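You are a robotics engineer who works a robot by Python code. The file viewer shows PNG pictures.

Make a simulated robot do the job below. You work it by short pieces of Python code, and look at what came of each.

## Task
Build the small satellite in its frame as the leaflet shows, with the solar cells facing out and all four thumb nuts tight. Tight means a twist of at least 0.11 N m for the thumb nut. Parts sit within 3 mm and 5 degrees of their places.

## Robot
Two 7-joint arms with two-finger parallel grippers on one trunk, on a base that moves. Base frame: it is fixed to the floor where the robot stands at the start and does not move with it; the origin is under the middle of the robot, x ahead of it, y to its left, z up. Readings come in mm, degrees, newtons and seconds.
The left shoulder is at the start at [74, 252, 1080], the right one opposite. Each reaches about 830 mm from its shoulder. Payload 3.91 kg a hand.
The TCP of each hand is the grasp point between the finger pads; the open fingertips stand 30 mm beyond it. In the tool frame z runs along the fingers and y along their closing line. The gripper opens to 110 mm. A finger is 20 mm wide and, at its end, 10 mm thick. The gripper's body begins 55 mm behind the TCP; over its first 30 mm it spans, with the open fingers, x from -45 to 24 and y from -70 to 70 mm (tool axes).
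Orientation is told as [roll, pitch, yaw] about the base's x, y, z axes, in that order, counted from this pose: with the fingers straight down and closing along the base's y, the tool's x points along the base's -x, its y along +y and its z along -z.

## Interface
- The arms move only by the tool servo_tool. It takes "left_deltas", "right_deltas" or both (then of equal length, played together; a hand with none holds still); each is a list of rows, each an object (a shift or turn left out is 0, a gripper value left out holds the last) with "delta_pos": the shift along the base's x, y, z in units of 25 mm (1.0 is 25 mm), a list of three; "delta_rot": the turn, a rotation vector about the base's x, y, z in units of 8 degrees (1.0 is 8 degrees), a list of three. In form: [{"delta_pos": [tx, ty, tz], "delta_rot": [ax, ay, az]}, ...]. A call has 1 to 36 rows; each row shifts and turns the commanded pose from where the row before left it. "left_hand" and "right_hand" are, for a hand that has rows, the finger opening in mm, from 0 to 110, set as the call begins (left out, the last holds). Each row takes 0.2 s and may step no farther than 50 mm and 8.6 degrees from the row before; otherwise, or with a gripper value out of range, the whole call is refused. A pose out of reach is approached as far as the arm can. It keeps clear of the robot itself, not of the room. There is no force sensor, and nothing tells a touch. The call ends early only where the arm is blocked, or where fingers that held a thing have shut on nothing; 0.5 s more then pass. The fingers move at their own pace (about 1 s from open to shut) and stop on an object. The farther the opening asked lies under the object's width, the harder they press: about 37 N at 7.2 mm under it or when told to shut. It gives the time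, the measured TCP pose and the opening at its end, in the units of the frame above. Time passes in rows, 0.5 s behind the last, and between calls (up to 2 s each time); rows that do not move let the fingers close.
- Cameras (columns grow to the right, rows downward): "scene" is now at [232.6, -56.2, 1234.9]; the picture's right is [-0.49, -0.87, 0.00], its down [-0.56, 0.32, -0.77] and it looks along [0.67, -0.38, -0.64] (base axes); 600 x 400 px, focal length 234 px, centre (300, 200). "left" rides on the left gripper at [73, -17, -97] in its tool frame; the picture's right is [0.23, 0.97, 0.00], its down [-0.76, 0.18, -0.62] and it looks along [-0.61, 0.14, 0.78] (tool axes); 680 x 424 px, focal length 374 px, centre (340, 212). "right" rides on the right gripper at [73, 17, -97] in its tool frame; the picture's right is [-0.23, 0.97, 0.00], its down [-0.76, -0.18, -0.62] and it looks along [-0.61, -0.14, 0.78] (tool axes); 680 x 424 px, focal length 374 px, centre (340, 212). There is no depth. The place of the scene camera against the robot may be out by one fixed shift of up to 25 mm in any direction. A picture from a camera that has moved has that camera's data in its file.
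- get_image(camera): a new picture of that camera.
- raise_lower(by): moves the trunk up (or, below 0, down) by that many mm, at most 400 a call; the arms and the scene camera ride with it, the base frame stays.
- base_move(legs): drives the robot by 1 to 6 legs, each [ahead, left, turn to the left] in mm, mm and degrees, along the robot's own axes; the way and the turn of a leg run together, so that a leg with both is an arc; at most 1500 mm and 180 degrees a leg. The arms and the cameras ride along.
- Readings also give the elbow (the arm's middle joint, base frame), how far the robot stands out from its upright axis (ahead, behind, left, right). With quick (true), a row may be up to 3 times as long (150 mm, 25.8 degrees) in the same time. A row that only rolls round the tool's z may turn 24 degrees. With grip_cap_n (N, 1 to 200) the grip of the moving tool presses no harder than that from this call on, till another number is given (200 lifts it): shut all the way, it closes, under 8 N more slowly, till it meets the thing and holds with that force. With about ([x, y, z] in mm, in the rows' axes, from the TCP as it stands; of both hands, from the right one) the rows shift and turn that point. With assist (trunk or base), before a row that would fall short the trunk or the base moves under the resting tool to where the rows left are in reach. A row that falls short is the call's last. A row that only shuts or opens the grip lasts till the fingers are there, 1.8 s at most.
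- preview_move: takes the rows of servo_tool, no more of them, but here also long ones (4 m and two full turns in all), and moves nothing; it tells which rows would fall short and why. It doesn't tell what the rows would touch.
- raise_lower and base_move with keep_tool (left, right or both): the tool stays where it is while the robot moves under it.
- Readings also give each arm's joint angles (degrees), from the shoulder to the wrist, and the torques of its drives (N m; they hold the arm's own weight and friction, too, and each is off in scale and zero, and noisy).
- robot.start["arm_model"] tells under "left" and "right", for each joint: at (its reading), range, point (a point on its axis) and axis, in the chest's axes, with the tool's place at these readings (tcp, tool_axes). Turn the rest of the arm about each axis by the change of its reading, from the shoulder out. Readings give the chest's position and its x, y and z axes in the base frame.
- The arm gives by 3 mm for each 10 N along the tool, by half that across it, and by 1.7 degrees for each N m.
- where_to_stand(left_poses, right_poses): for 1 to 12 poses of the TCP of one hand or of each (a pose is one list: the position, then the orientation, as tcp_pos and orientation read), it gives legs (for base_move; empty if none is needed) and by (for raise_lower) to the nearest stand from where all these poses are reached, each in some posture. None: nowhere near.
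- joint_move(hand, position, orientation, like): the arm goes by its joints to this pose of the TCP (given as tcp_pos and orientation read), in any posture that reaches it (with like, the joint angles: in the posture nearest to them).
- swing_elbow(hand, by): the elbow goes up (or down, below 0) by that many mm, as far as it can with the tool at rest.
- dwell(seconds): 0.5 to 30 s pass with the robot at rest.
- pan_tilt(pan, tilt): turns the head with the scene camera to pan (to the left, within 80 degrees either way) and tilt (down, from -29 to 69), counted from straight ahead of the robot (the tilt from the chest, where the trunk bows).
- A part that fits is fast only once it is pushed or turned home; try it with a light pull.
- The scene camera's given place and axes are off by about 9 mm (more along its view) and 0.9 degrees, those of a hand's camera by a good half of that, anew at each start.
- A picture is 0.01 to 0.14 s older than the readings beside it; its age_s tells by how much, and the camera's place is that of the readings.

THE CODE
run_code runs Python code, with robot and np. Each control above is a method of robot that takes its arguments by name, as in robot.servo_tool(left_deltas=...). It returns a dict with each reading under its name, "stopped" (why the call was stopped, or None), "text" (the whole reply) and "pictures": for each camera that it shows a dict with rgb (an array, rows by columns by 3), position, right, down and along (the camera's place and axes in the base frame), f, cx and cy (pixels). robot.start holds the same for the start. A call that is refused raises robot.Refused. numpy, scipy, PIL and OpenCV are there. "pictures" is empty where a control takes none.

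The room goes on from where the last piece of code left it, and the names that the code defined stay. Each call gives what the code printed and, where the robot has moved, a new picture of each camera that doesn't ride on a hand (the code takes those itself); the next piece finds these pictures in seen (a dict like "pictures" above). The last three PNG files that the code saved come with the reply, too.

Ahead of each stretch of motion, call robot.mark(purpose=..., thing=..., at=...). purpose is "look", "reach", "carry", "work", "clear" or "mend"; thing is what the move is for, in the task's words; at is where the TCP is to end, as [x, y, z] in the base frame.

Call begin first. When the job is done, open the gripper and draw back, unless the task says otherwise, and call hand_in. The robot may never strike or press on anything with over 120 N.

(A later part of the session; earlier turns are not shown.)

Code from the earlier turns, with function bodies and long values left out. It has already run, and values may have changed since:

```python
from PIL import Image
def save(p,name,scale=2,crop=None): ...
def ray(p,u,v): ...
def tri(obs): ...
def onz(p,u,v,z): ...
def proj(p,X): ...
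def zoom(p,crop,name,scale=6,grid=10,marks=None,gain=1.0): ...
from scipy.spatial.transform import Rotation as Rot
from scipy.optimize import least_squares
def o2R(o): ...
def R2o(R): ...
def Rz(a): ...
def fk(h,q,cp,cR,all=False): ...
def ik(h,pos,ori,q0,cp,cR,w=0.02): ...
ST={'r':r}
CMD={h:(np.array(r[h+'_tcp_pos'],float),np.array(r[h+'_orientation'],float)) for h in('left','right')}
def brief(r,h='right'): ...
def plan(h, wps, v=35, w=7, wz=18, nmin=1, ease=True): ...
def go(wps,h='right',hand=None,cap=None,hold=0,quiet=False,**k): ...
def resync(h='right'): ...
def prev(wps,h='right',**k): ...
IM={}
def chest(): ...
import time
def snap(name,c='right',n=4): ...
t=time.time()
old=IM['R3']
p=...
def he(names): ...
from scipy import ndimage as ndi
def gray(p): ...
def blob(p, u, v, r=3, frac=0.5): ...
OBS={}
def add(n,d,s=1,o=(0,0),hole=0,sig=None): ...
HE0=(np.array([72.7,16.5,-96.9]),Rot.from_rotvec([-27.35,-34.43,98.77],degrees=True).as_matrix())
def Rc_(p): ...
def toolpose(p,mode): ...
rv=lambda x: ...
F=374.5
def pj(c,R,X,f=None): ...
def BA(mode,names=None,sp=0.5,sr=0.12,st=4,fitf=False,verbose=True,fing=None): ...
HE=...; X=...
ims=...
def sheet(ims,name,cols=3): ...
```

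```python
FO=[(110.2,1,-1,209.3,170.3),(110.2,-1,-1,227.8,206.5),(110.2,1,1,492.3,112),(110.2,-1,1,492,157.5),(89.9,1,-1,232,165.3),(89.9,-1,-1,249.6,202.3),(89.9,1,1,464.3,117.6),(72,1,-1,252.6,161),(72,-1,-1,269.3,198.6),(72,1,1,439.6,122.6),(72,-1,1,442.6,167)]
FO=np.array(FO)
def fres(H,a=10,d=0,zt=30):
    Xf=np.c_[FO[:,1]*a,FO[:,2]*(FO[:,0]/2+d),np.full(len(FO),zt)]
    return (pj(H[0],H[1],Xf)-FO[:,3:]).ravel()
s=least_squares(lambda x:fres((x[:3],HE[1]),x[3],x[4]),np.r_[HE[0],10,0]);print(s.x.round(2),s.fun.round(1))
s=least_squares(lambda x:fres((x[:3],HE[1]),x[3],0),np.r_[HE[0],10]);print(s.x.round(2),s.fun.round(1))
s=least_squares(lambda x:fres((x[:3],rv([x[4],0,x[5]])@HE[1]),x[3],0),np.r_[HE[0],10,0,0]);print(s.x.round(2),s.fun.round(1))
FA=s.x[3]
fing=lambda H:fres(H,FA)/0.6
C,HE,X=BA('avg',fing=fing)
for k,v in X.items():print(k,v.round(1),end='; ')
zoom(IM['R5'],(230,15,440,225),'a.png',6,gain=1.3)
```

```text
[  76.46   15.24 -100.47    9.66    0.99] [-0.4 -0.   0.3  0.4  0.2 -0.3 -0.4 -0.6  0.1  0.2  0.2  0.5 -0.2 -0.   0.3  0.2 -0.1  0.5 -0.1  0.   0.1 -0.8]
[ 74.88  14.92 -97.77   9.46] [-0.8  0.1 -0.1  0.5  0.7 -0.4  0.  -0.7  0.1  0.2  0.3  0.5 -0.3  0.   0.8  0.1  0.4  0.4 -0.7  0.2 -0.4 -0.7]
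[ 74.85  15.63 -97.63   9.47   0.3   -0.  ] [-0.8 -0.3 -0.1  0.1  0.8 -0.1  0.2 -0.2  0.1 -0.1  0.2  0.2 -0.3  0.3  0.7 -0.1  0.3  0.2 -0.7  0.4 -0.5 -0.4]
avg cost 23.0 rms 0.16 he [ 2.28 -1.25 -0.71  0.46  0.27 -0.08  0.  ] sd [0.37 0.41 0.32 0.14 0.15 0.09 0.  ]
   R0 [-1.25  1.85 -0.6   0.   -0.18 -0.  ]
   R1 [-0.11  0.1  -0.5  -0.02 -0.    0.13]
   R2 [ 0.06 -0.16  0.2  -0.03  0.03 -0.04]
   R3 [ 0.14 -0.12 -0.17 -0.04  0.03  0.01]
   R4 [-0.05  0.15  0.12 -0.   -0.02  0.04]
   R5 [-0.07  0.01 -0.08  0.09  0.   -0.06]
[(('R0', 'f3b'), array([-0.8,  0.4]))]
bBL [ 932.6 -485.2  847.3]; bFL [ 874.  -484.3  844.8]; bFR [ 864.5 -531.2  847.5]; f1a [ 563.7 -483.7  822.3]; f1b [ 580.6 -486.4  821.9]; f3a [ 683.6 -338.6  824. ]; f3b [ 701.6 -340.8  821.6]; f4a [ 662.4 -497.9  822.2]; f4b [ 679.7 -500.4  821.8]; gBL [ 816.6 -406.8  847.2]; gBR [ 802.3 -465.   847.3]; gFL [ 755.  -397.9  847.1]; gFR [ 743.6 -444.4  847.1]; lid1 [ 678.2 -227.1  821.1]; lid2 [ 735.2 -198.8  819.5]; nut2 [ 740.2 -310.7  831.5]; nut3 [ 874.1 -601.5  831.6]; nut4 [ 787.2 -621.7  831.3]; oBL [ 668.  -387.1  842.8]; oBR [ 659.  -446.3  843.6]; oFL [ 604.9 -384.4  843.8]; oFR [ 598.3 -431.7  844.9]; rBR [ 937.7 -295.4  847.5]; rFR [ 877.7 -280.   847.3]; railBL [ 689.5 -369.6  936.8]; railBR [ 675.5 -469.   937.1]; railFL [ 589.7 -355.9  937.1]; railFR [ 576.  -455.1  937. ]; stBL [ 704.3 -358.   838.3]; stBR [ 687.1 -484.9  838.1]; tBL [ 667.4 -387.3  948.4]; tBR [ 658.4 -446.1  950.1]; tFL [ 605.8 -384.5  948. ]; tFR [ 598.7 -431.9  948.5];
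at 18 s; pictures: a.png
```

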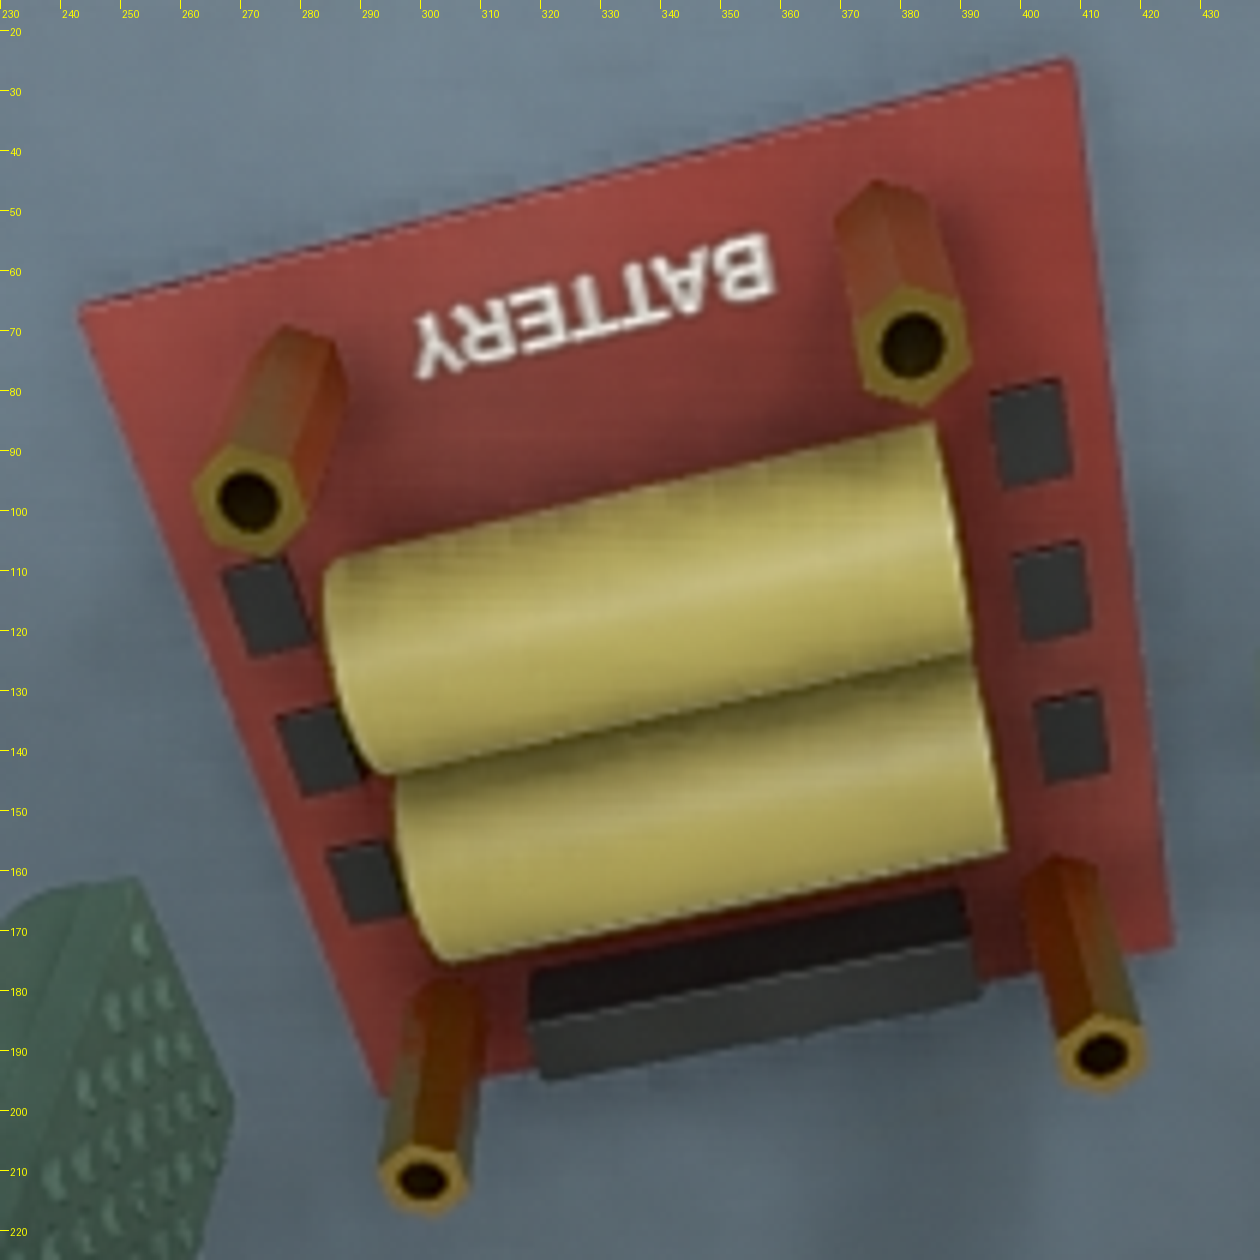

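```python
HP=dict(FL=(-31,24),FR=(-31,-24),BL=(31,30),BR=(31,-30))
def cam(n,mode='avg'):
    a,b=toolpose(IM[n],mode);return a+b@HE[0],b@HE[1]
def bz(c,u,v,z):
    d=c[1]@np.array([(u-340)/F,(v-212)/F,1]);return c[0]+d*(z-c[0][2])/d[2]
def fitpose(c,M,uv,x0,free=(0,1,2,3,4,5),sg=None):
    M=np.array(M,float);uv=np.array(uv,float);x0=np.array(x0,float);free=list(free)
    def full(y): x=x0.copy();x[free]=y;return x
    def f(y):
        x=full(y);e=pj(c[0],c[1],x[:3]+M@Rot.from_euler('xyz',x[3:],degrees=True).as_matrix().T)-uv
        return (e if sg is None else e/np.array(sg)[:,None]).ravel()
    s=least_squares(f,x0[free]);return full(s.x),s.fun
M=[(*HP[k],0) for k in HP];uv=[OBS[('R5','r'+k)][:2] for k in HP]
x,e=fitpose(C['R5'],M,uv,[910,-260,847,0,0,-9]);print(x.round(2),e.round(2))
x,e=fitpose(C['R5'],M,uv,[910,-260,847,0,0,-9],(0,1,2,5));print(x.round(2),e.round(2));RED=x
loc=lambda x,P_:(Rot.from_euler('xyz',x[3:],degrees=True).as_matrix().T@(P_-x[:3])).round(1)
for dz in (25,26,27,28):
    print(dz,[loc(x,bz(C['R5'],u,v,x[2]-dz))[:2] for u,v in [(242.8,66.8),(409,24.8),(425.5,172.3),(293.3,197.7)]])
print('bat',[loc(x,bz(C['R5'],u,v,x[2]-18))[:2] for u,v in [(285,109),(385.3,85.5),(397.5,156),(305,175.3)]])
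print('chip',[loc(x,bz(C['R5'],u,v,x[2]-25))[:2] for u,v in [(395,81),(409,94),(289,169)]])
print('hole',blob(IM['R5'],*uv[0],7)[2]*((x[:3]+Rz(x[5])@np.array(M[0])-C['R5'][0])@C['R5'][1][:,2])/F)
```

```text
[ 912.12 -261.25  846.98    0.09   -0.05   -8.88] [-0.01  0.04 -0.01 -0.03  0.01 -0.02  0.    0.02]
[ 912.11 -261.24  847.      0.      0.     -8.9 ] [ 0.04  0.03 -0.02 -0.   -0.01 -0.08 -0.02  0.04]
25 [array([-40.4, -38.9]), array([-40.5,  39.7]), array([38. , 39.6]), array([ 38. , -38.9])]
26 [array([-40.1, -39.2]), array([-40.3,  39.8]), array([38.7, 39.7]), array([ 38.6, -39.2])]
27 [array([-39.9, -39.5]), array([-40. ,  39.9]), array([39.3, 39.9]), array([ 39.3, -39.6])]
28 [array([-39.7, -39.9]), array([-39.8,  40. ]), array([40., 40.]), array([ 40. , -39.9])]
bat [array([-18.6, -24.3]), array([-18.8,  25. ]), array([19.8, 25.4]), array([ 20.2, -25.8])]
chip [array([-17.3,  30.1]), array([-9.4, 35.9]), array([ 18.3, -35.2])]
hole 4.468039823385775
at 18 s; pictures: none, as the robot has not moved
```

```python
robot.mark(purpose='reach',thing='red board',at=[912.3,-261.2,855.5])
go([([911.5,-260.5,885],[0,0,-8.9]),([912.3,-261.2,855.5],[0,0,-8.9])],v=14)
snap('R6')
def grip(w,cap=None,n=1,h='right'):
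    a={h+'_deltas':[{'delta_pos':[0,0,0]}]*n,h+'_hand':w}
    if cap is not None:a['grip_cap_n']=cap
    r=robot.servo_tool(**a);ST['r']=r;brief(r,h);return r
grip(0)
save(snap('R7'),'b.png',2.2);save(IM['R6'],'a.png',2.2)
```

```text
t 19.2 right [912.7, -260.0, 855.3] [0.2, -0.1, -9.1] w 72.0 q [117.3, 3.9, -88.8, 48.9, 86.6, -88.0, 45.8] tq [20.96, 0.65, 5.65, 0.19, -0.03, 0.05, -0.1]  
t 20.2 right [912.2, -259.8, 855.2] [0.2, -0.1, -9.1] w 49.5 q [117.3, 4.0, -88.8, 49.1, 86.5, -87.9, 46.0] tq [20.94, 0.21, 5.55, -0.09, 0.03, -0.15, -0.09]
at 20 s; pictures: scene, b.png, a.png
```

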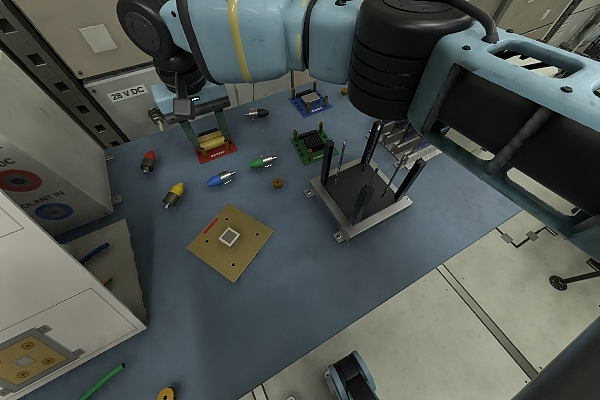

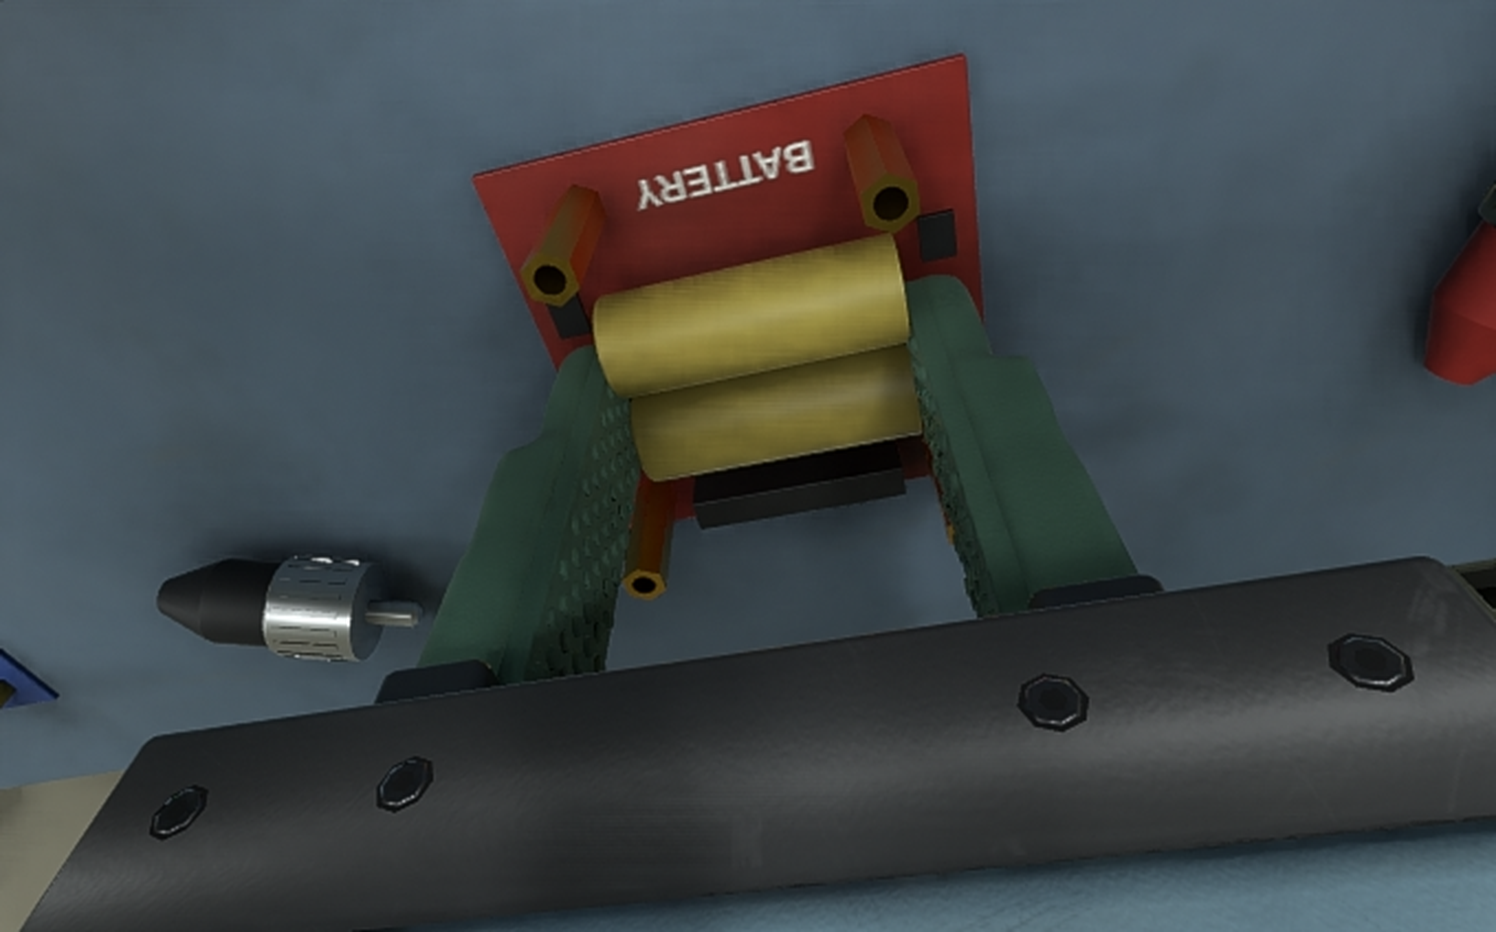

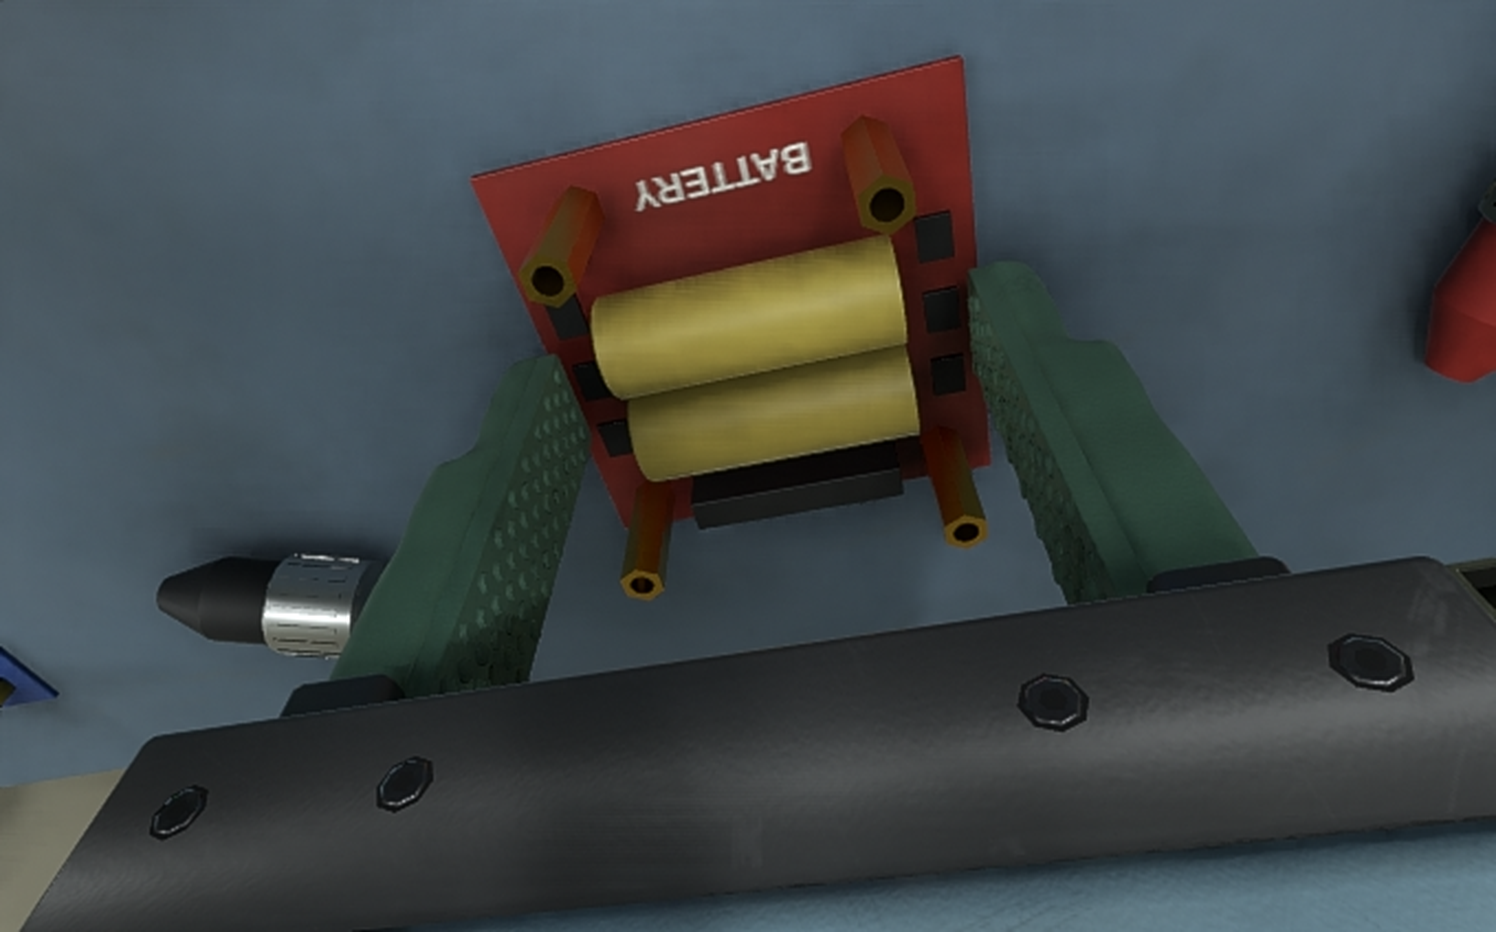

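```python
robot.mark(purpose='carry',thing='red board',at=[632.7,-412.4,882])
go([([908,-263,900],[0,0,-8.9]),([800,-330,1005],[0,0,-8.5]),([650,-404,1012],[0,0,-8]),([632.7,-412.4,993],[0,0,-8])],v=30)
save(snap('R8'),'a.png',2.2);zoom(snap('S8','scene'),(280,80,460,250),'b.png',7,gain=1.5)
he(['R6','R7','R8'])
```

```text
t 23.5 right [632.8, -413.6, 994.6] [-0.1, 0.0, -8.0] w 49.5 q [130.9, 57.3, -79.3, 128.2, 105.9, -101.4, 72.8] tq [12.16, -0.81, 6.63, -2.26, -0.06, -0.08, -0.14]  
R6 [ 73.34  15.41 -98.37] [-27.46 -34.46  98.64]
R7 [ 73.34  15.41 -98.37] [-27.49 -34.46  98.64]
R8 [ 72.45  18.83 -96.43] [-27.32 -34.65  98.82]
at 23 s; pictures: scene, a.png, b.png
```

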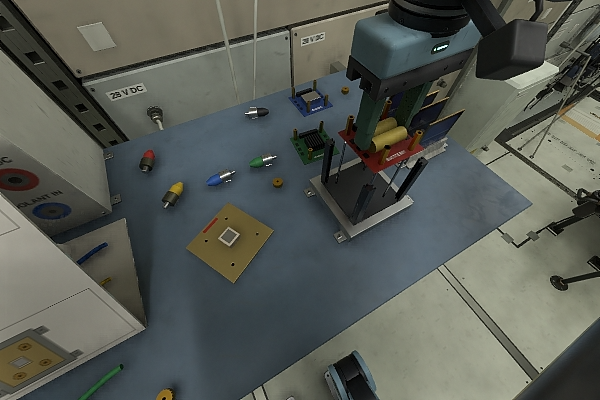

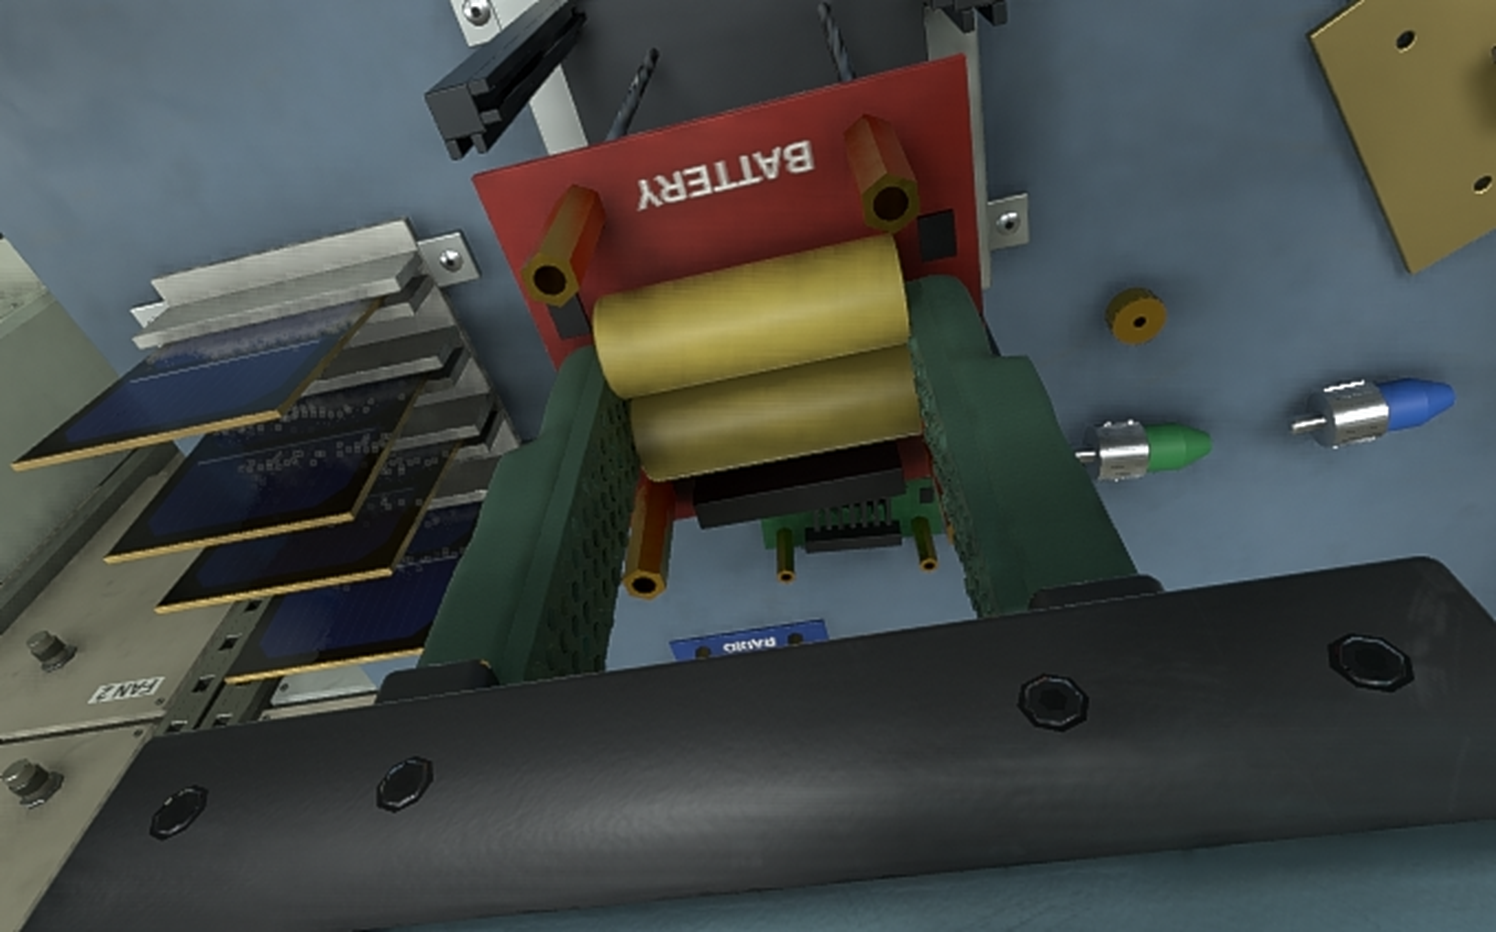

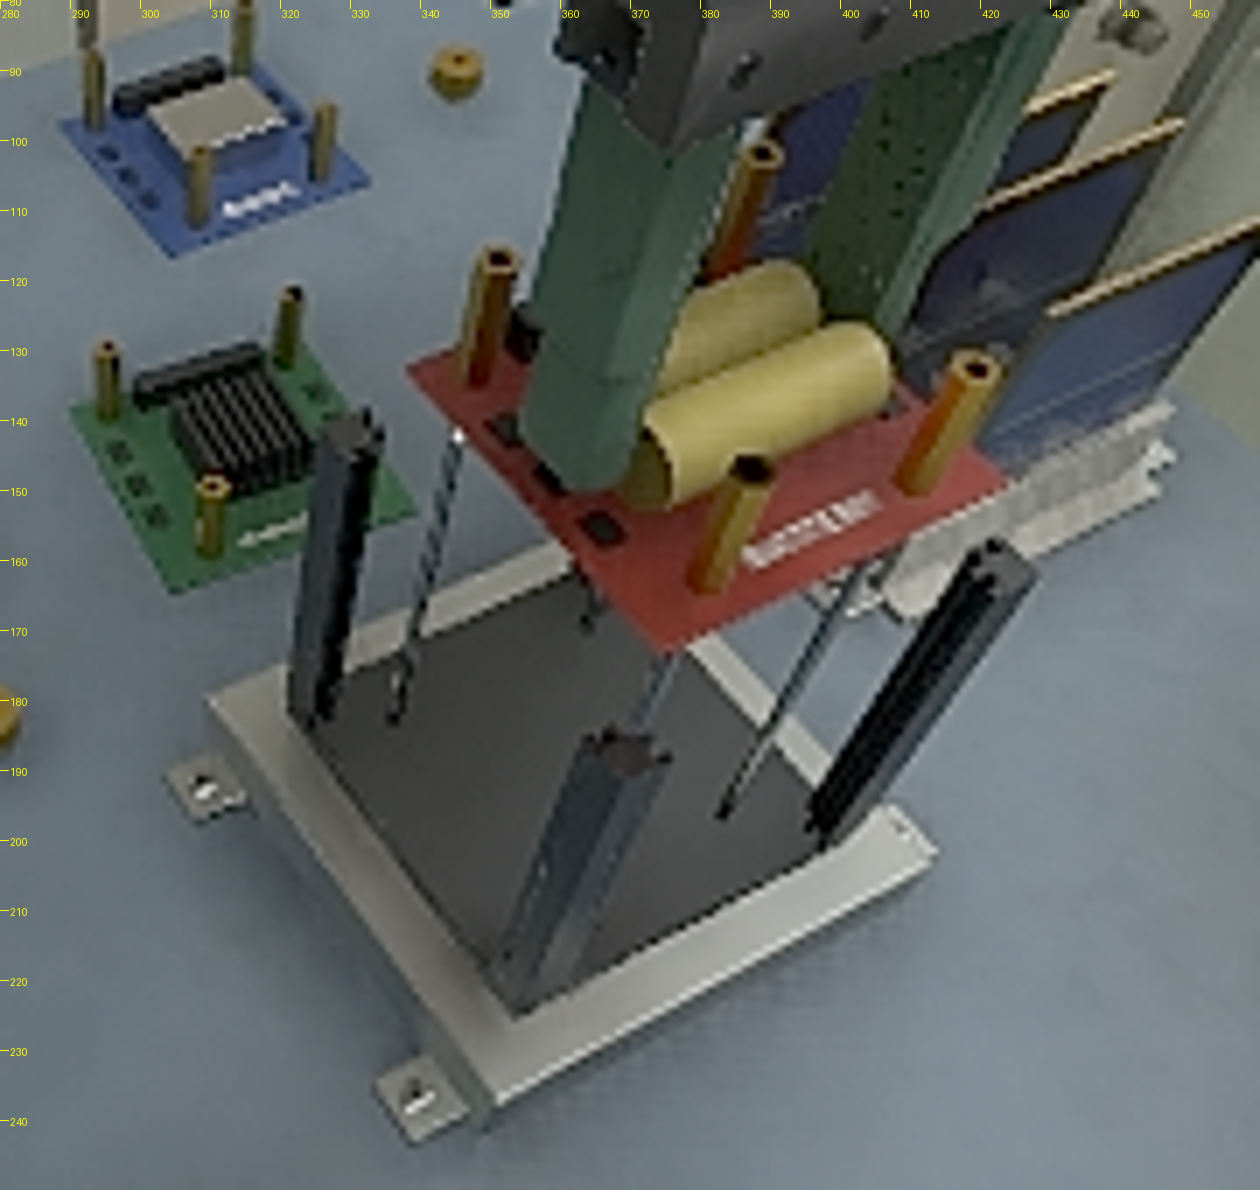

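```python
Q=np.array([X['rail'+k] for k in('FL','FR','BL','BR')]);yaw=np.degrees(np.arctan2(*(Q[2]+Q[3]-Q[0]-Q[1])[1::-1]))
FR=np.r_[Q.mean(0)[:2],0,0,0,yaw];print(FR)
c=C['R3'];Z3=lambda a,b:(160+a/5,b/5)
print('FR rail',[loc(FR,bz(c,*Z3(*q),937))[:2] for q in [(62,381),(173,352),(184,374),(150,383),(163,413),(196,404),(206,426),(171,435),(185,480),(165,487),(151,455),(124,462),(137,493),(116,499)]])
print('FL rail',[loc(FR,bz(c,*Z3(*q),937))[:2] for q in [(1131,112),(1037,137),(996,148),(1001,171),(1039,165),(1044,198),(1007,207),(1011,230),(1048,233),(1069,231),(1074,270),(1096,265),(1091,226),(1123,219),(1130,257),(1152,251)]])
print('BL rail',[loc(FR,bz(c,*Z3(*q),937))[:2] for q in [(1264,1029),(1160,1049),(1188,992),(1253,955),(1232,957),(1210,962),(1190,963)]])
print('stand',[loc(FR,bz(c,*Z3(*q),838))[:2] for q in [(191,57),(1270,711)]],[loc(FR,X[k]) for k in('stBL','stBR','f1a','f1b','f3a','f3b','f4a','f4b','tFL','tFR','tBL','tBR')])
for z in(838,840,842):print('plate',z,[loc(FR,bz(c,*Z3(*q),z))[:2] for q in [(600,76),(800,742),(1140,440),(500,600)]])
zoom(IM['R8'],(0,80,260,320),'a.png',5,gain=1.4)
zoom(IM['R2'],(140,90,330,280),'b.png',7,gain=1.4)
zoom(IM['R1'],(325,0,465,140),'c.png',8,gain=1.3)
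```

```text
[ 632.68003657 -412.42365532    0.            0.            0.           -7.8909817 ]
FR rail [array([-50.2, -50.1]), array([-50.3, -38.8]), array([-48.2, -38.7]), array([-48.2, -42.2]), array([-45.4, -42.3]), array([-45.4, -38.9]), array([-43.3, -38.9]), array([-43.3, -42.5]), array([-39. , -43.2]), array([-38.8, -45.4]), array([-41.9, -45.3]), array([-41.9, -48.1]), array([-38.8, -48.4]), array([-38.7, -50.6])]
FL rail [array([-50.3,  50.1]), array([-50.2,  42. ]), array([-50.1,  38.4]), array([-48.2,  38.4]), array([-47.9,  41.7]), array([-45.2,  41.7]), array([-45.2,  38.4]), array([-43.3,  38.4]), array([-42.3,  41.5]), array([-42. ,  43.3]), array([-38.7,  43.2]), array([-38.7,  45.2]), array([-42. ,  45.3]), array([-42. ,  48.1]), array([-38.7,  48.2]), array([-38.7,  50.2])]
BL rail [array([50. , 50.2]), array([50.3, 37.9]), array([42.7, 42.3]), array([39.2, 50.1]), array([38.9, 47.8]), array([39.1, 45.3]), array([38.7, 43. ])]
stand [array([-63.3, -63.8]), array([63.7, 63.7])] [array([ 63.5,  63.7, 838.3]), array([ 63.9, -64.3, 838.1]), array([-58.5, -80.1, 822.3]), array([-41.4, -80.5, 821.9]), array([ 40.3,  80.1, 824. ]), array([ 58.4,  80.4, 821.6]), array([ 41.1, -80.6, 822.2]), array([ 58.7, -80.7, 821.8]), array([-30.5,  23.9, 948. ]), array([-31. , -24. , 948.5]), array([ 30.9,  29.7, 948.4]), array([ 30.1, -29.8, 950.1])]
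plate 838 [array([-48.9, -12.1]), array([ 52.2, -12. ]), array([15.1, 49.9]), array([ 17.7, -51.3])]
plate 840 [array([-49.2, -11.7]), array([ 51.2, -11.6]), array([14.4, 49.9]), array([ 16.9, -50.6])]
plate 842 [array([-49.5, -11.3]), array([ 50.1, -11.2]), array([13.6, 49.8]), array([ 16.1, -49.9])]
at 23 s; pictures: a.png, b.png, c.png
```

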